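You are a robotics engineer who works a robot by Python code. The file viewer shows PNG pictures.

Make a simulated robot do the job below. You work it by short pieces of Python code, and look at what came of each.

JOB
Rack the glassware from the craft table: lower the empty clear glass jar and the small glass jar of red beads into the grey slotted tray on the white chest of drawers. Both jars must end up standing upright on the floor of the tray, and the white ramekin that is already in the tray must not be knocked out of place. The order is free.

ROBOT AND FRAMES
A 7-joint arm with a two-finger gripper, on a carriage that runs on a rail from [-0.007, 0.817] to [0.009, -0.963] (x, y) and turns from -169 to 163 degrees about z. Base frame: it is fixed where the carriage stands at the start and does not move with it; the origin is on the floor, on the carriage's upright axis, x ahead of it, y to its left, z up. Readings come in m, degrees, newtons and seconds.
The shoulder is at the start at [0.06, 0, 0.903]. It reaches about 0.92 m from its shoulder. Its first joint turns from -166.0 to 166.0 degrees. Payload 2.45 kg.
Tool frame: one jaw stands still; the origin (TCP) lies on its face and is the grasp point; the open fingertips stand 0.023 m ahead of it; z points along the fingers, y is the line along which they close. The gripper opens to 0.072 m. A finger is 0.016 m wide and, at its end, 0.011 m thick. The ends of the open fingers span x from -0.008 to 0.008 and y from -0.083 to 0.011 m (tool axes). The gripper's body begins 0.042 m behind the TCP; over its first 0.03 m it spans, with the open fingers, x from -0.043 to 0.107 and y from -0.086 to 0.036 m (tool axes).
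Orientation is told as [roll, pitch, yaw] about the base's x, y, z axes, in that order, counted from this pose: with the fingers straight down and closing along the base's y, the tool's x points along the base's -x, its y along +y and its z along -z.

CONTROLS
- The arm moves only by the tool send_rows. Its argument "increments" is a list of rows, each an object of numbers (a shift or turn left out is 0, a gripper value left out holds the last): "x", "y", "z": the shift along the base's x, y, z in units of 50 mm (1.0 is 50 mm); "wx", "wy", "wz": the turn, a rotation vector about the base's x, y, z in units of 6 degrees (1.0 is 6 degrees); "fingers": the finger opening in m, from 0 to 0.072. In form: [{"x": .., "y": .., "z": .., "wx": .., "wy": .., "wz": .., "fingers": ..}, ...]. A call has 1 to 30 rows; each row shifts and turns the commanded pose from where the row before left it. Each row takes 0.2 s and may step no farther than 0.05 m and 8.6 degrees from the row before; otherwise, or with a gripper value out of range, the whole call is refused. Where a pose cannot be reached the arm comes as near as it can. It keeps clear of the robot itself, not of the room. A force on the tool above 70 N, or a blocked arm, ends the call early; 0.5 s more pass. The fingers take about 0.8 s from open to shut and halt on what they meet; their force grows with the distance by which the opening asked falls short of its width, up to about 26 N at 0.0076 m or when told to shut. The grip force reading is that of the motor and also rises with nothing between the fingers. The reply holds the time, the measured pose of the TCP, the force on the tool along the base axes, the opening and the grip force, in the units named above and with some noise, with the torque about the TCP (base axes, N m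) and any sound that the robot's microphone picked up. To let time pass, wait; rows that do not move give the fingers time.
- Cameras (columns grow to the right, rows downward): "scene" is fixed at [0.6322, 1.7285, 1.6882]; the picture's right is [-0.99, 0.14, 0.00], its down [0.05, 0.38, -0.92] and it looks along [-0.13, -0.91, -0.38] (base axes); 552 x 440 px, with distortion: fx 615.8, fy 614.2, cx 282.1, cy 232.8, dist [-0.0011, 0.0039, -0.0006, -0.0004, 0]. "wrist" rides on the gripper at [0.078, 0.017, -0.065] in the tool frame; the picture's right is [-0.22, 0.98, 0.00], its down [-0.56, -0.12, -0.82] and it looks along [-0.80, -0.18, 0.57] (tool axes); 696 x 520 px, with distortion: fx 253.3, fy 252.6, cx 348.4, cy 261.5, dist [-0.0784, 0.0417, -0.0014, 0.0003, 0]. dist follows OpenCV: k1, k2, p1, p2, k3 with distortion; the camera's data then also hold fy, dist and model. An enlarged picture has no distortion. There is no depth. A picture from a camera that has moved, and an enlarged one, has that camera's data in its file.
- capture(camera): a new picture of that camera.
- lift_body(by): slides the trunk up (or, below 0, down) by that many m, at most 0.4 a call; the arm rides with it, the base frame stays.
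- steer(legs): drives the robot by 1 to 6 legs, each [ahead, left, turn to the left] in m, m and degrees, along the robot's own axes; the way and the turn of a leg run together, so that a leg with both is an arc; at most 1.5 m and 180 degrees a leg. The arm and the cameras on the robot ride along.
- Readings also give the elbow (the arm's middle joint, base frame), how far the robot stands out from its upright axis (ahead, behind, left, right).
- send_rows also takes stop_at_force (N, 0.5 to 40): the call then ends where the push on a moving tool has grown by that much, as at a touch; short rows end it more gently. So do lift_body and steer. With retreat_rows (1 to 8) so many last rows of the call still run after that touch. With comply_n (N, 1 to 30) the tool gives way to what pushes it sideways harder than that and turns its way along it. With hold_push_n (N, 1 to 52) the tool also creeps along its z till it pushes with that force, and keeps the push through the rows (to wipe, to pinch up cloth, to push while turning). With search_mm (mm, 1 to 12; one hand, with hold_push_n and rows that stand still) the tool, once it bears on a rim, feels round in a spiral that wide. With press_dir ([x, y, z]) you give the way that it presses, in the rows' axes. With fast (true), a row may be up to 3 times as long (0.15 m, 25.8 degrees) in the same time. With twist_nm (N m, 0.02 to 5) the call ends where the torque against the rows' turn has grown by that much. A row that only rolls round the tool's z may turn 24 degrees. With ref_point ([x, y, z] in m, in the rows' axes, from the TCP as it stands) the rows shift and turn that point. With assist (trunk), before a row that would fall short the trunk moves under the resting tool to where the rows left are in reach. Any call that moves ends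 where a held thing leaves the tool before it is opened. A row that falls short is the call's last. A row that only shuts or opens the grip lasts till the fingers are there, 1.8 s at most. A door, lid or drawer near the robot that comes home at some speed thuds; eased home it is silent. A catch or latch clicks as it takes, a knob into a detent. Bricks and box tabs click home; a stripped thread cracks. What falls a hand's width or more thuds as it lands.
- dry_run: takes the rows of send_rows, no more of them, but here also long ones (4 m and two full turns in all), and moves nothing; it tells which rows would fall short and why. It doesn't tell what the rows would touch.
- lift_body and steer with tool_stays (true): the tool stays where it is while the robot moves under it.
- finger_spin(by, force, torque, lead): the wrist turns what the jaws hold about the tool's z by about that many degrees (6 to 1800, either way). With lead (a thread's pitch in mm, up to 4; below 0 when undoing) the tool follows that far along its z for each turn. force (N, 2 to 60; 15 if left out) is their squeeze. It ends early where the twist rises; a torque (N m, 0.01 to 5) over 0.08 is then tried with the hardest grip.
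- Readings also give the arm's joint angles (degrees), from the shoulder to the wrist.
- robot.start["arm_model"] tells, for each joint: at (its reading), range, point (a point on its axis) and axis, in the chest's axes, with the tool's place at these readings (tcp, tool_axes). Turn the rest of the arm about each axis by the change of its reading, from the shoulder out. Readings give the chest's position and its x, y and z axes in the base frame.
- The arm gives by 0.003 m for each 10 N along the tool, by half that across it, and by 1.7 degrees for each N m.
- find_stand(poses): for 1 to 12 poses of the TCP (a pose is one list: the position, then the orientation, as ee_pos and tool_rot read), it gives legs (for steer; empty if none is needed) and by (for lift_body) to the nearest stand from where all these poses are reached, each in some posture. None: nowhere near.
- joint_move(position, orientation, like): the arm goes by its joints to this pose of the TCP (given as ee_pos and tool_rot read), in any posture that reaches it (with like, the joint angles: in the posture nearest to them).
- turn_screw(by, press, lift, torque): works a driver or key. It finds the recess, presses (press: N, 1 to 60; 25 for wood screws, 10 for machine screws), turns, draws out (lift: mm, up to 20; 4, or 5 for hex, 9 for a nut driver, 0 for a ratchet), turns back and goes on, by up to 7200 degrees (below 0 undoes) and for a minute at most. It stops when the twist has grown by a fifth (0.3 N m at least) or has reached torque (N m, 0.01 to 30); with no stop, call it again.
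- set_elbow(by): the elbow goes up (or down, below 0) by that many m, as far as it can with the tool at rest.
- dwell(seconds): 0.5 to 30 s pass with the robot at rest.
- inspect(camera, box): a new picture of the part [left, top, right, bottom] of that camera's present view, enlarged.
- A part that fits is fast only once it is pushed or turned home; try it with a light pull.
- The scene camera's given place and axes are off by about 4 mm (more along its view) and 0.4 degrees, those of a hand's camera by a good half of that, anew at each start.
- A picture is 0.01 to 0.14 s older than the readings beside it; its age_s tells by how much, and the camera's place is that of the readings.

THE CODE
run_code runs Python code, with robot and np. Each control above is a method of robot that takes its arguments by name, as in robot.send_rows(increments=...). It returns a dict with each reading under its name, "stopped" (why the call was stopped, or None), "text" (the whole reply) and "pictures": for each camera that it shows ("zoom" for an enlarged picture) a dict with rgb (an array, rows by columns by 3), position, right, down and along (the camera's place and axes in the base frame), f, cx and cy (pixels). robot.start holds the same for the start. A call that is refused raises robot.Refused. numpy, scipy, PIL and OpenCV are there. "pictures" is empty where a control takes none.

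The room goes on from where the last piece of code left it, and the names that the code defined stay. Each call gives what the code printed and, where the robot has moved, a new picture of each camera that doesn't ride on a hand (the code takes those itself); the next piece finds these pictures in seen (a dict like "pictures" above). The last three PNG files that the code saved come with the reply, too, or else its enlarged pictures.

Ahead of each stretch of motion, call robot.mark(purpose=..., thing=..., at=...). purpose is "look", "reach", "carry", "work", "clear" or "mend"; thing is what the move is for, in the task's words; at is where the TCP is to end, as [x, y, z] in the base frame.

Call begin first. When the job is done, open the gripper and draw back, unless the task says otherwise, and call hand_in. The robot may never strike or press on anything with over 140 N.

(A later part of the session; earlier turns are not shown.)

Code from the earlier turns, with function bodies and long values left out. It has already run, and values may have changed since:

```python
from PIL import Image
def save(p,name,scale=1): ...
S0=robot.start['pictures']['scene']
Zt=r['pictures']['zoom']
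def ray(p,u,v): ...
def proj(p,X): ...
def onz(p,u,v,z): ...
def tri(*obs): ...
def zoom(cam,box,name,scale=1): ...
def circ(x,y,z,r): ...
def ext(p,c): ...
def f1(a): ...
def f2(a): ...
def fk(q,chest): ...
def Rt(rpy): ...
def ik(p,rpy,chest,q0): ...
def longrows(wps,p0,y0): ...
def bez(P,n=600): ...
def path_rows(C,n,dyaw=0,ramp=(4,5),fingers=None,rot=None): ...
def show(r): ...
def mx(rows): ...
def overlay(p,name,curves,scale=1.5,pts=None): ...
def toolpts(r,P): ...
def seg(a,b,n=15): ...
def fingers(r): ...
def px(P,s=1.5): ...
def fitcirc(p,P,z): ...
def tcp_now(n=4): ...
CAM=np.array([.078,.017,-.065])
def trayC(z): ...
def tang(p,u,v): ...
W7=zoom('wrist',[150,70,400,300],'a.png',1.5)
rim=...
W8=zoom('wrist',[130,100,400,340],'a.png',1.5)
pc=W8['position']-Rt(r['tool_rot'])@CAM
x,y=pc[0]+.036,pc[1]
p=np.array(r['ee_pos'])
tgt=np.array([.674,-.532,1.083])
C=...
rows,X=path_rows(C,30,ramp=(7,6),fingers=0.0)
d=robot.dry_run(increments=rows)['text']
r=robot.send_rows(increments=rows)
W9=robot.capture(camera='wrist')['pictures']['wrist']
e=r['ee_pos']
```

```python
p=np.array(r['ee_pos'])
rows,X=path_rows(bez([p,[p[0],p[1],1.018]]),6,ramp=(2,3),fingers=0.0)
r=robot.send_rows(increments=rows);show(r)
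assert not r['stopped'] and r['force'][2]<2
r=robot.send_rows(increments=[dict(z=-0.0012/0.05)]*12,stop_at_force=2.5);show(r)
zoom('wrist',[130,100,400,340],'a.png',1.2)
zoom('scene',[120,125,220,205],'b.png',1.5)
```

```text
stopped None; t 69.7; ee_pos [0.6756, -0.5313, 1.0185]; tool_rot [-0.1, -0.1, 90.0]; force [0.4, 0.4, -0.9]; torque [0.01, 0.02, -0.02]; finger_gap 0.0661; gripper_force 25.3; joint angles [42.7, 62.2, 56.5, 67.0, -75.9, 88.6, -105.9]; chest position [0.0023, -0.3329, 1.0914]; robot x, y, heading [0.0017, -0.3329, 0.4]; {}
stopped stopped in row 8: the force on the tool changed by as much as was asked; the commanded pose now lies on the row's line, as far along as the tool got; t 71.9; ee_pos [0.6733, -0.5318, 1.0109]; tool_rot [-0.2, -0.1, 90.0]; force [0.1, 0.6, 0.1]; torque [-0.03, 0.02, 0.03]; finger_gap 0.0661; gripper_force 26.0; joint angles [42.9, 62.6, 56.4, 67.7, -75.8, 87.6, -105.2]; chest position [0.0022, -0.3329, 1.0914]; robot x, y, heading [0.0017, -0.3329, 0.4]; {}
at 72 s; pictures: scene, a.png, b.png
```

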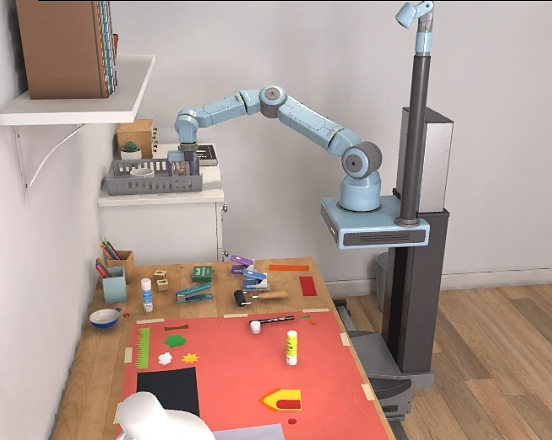

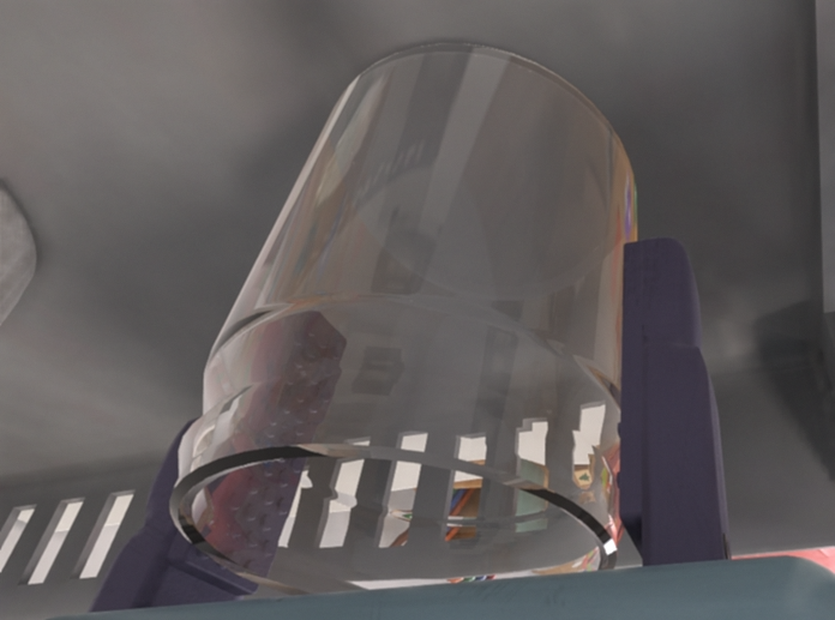

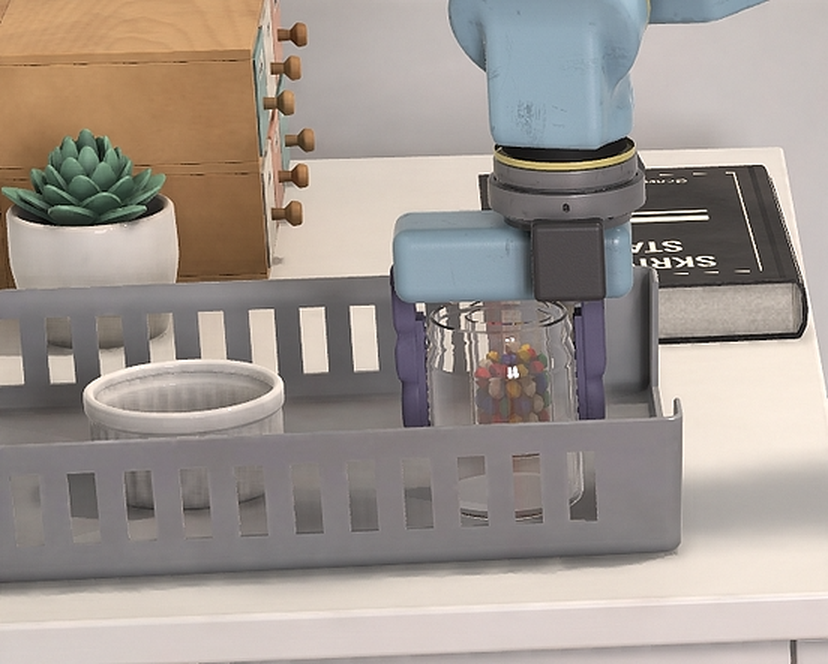

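```python
p=np.array(r['ee_pos']); tgt=np.array([.61,-.55,1.16])
robot.mark(purpose='clear',thing='empty clear glass jar',at=[float(v) for v in tgt])
r=robot.send_rows(increments=[dict(fingers=0.072),dict(x=-0.002/0.05,fingers=0.072)]);show(r)
assert r['finger_gap']>0.0705 and not r['stopped']
up=[dict(z=v/.05) for v in (.002,.004,.006,.008,.010,.012,.014)]
p1=p+[-.002,0,.056]
rows,X=path_rows(bez([p1,p1+[0,0,.06],tgt]),8,ramp=(0.5,4))
rows=up+rows
d=robot.dry_run(increments=rows)['text'];print(d,X.round(3))
assert 'every row' in d
r=robot.send_rows(increments=rows);show(r)
W10=robot.capture(camera='wrist')['pictures']['wrist'];save(W10,'a.png',1.5)
zoom('scene',[120,125,220,205],'b.png',1.5)
Ze=robot.inspect(camera='scene',box=[90,110,240,230])['pictures']['zoom']
Image.fromarray(np.hstack([Zt['rgb'],Ze['rgb']])).save('c.png')
```

```text
stopped None; t 73.0; ee_pos [0.6727, -0.5314, 1.0104]; tool_rot [-0.1, -0.1, 90.0]; force [0.4, 0.1, -0.2]; torque [-0.01, 0.02, -0.02]; finger_gap 0.0718; gripper_force 0.0; joint angles [43.2, 62.4, 56.5, 68.2, -75.8, 87.3, -104.9]; chest position [0.0022, -0.3329, 1.0914]; robot x, y, heading [0.0017, -0.3329, 0.4]; {}
every row is in reach [[ 0.671 -0.532  1.067]
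 [ 0.669 -0.532  1.087]
 [ 0.664 -0.534  1.106]
 [ 0.654 -0.537  1.123]
 [ 0.641 -0.541  1.138]
 [ 0.628 -0.545  1.148]
 [ 0.618 -0.548  1.155]
 [ 0.612 -0.549  1.159]
 [ 0.61  -0.55   1.16 ]]
stopped None; t 76.2; ee_pos [0.6111, -0.5507, 1.1606]; tool_rot [-0.2, -0.1, 90.0]; force [0.0, -0.2, 0.7]; torque [0.0, -0.02, 0.0]; finger_gap 0.0718; gripper_force 0.0; joint angles [50.8, 47.0, 59.5, 71.0, -69.7, 99.1, -116.0]; chest position [0.0021, -0.3329, 1.0915]; robot x, y, heading [0.0017, -0.3329, 0.4]; {}
at 76 s; pictures: scene, a.png, b.png, c.png
```

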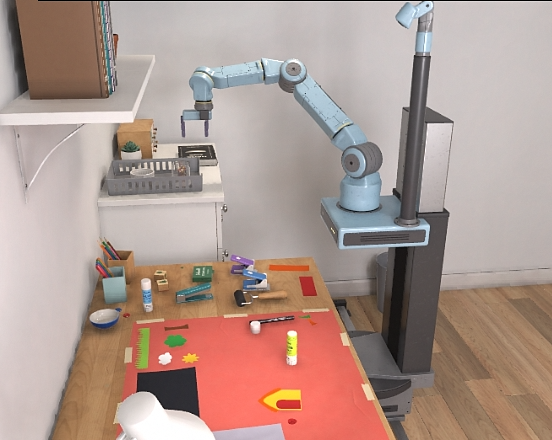

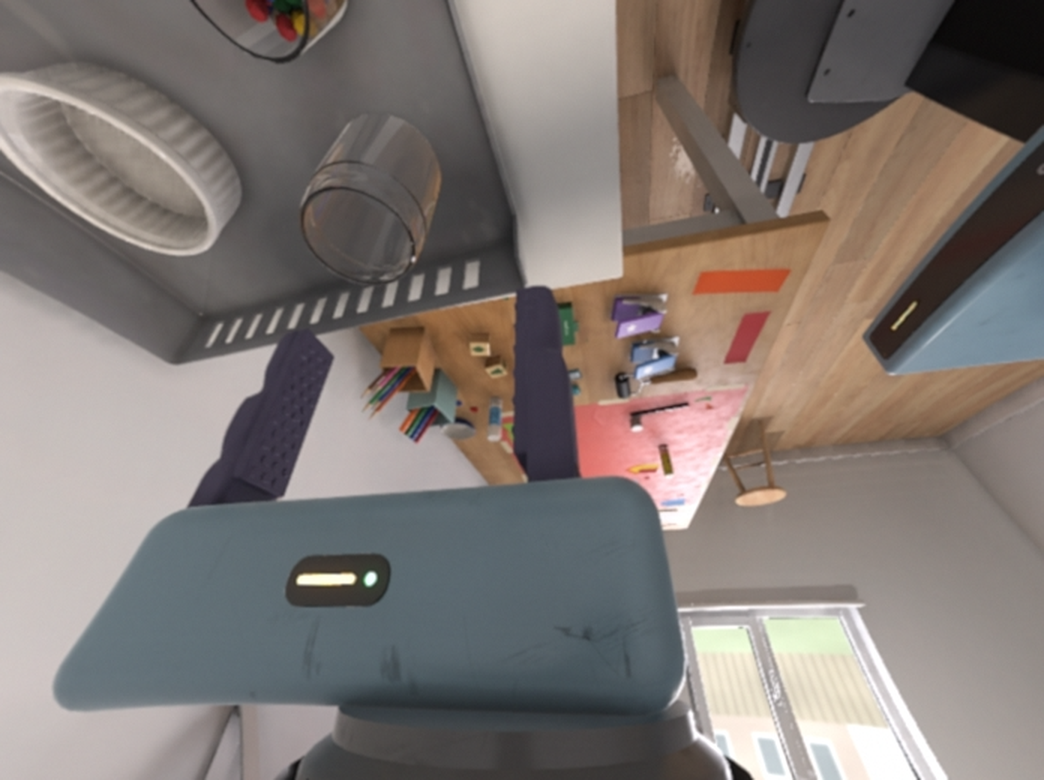

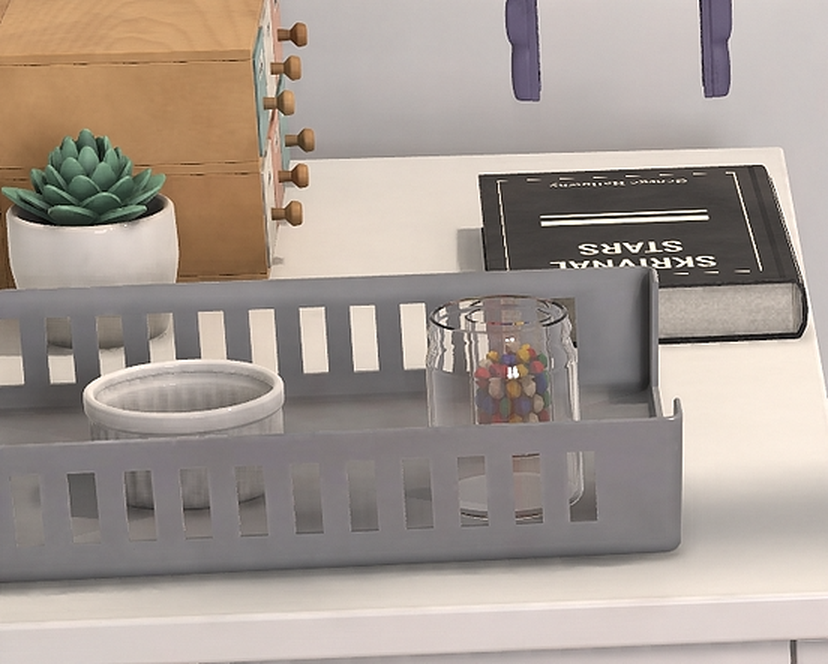

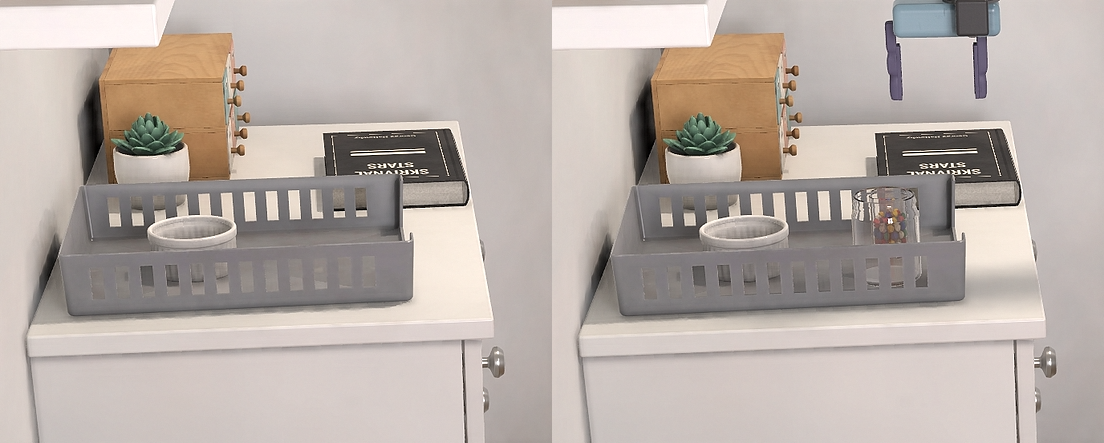

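```python
zoom('wrist',[420,80,490,135],'a.png')
zoom('wrist',[230,190,520,370],'b.png',1.5)
Se=robot.capture(camera='scene')['pictures']['scene']
Image.fromarray(np.vstack([S0['rgb'][230:440,60:400],Se['rgb'][230:440,60:400]])).resize((680,840),Image.LANCZOS).save('c.png')
```

```text
at 76 s; pictures: a.png, b.png, c.png
```

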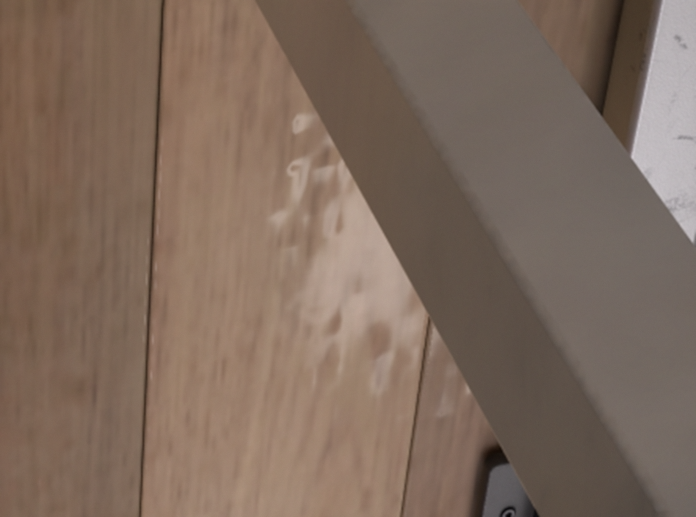

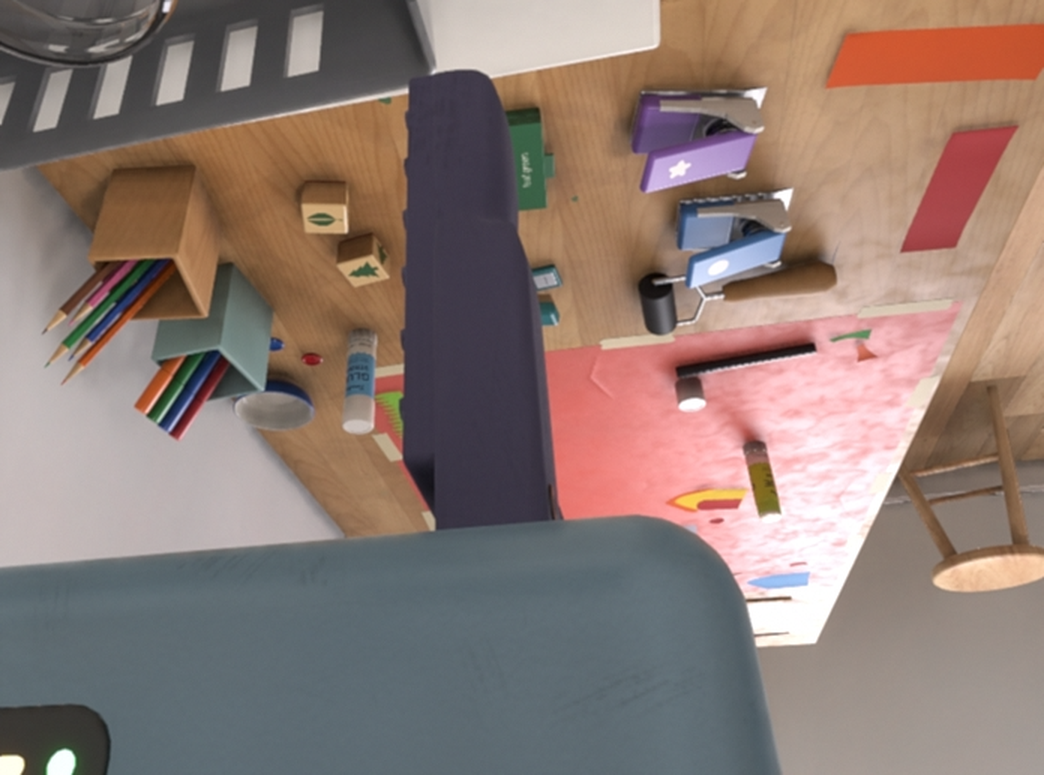

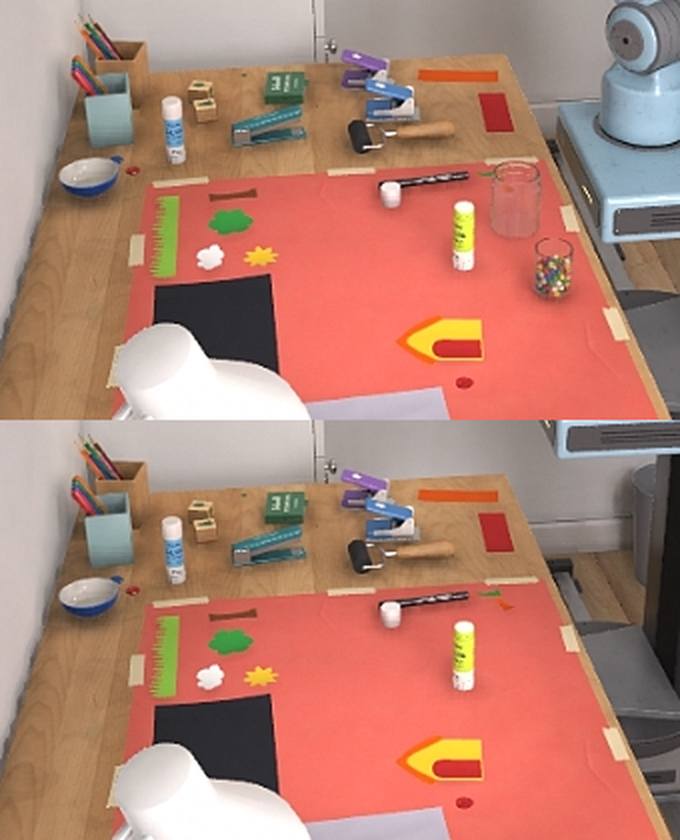

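Request:
hand_in()

```text
Handed in.
```

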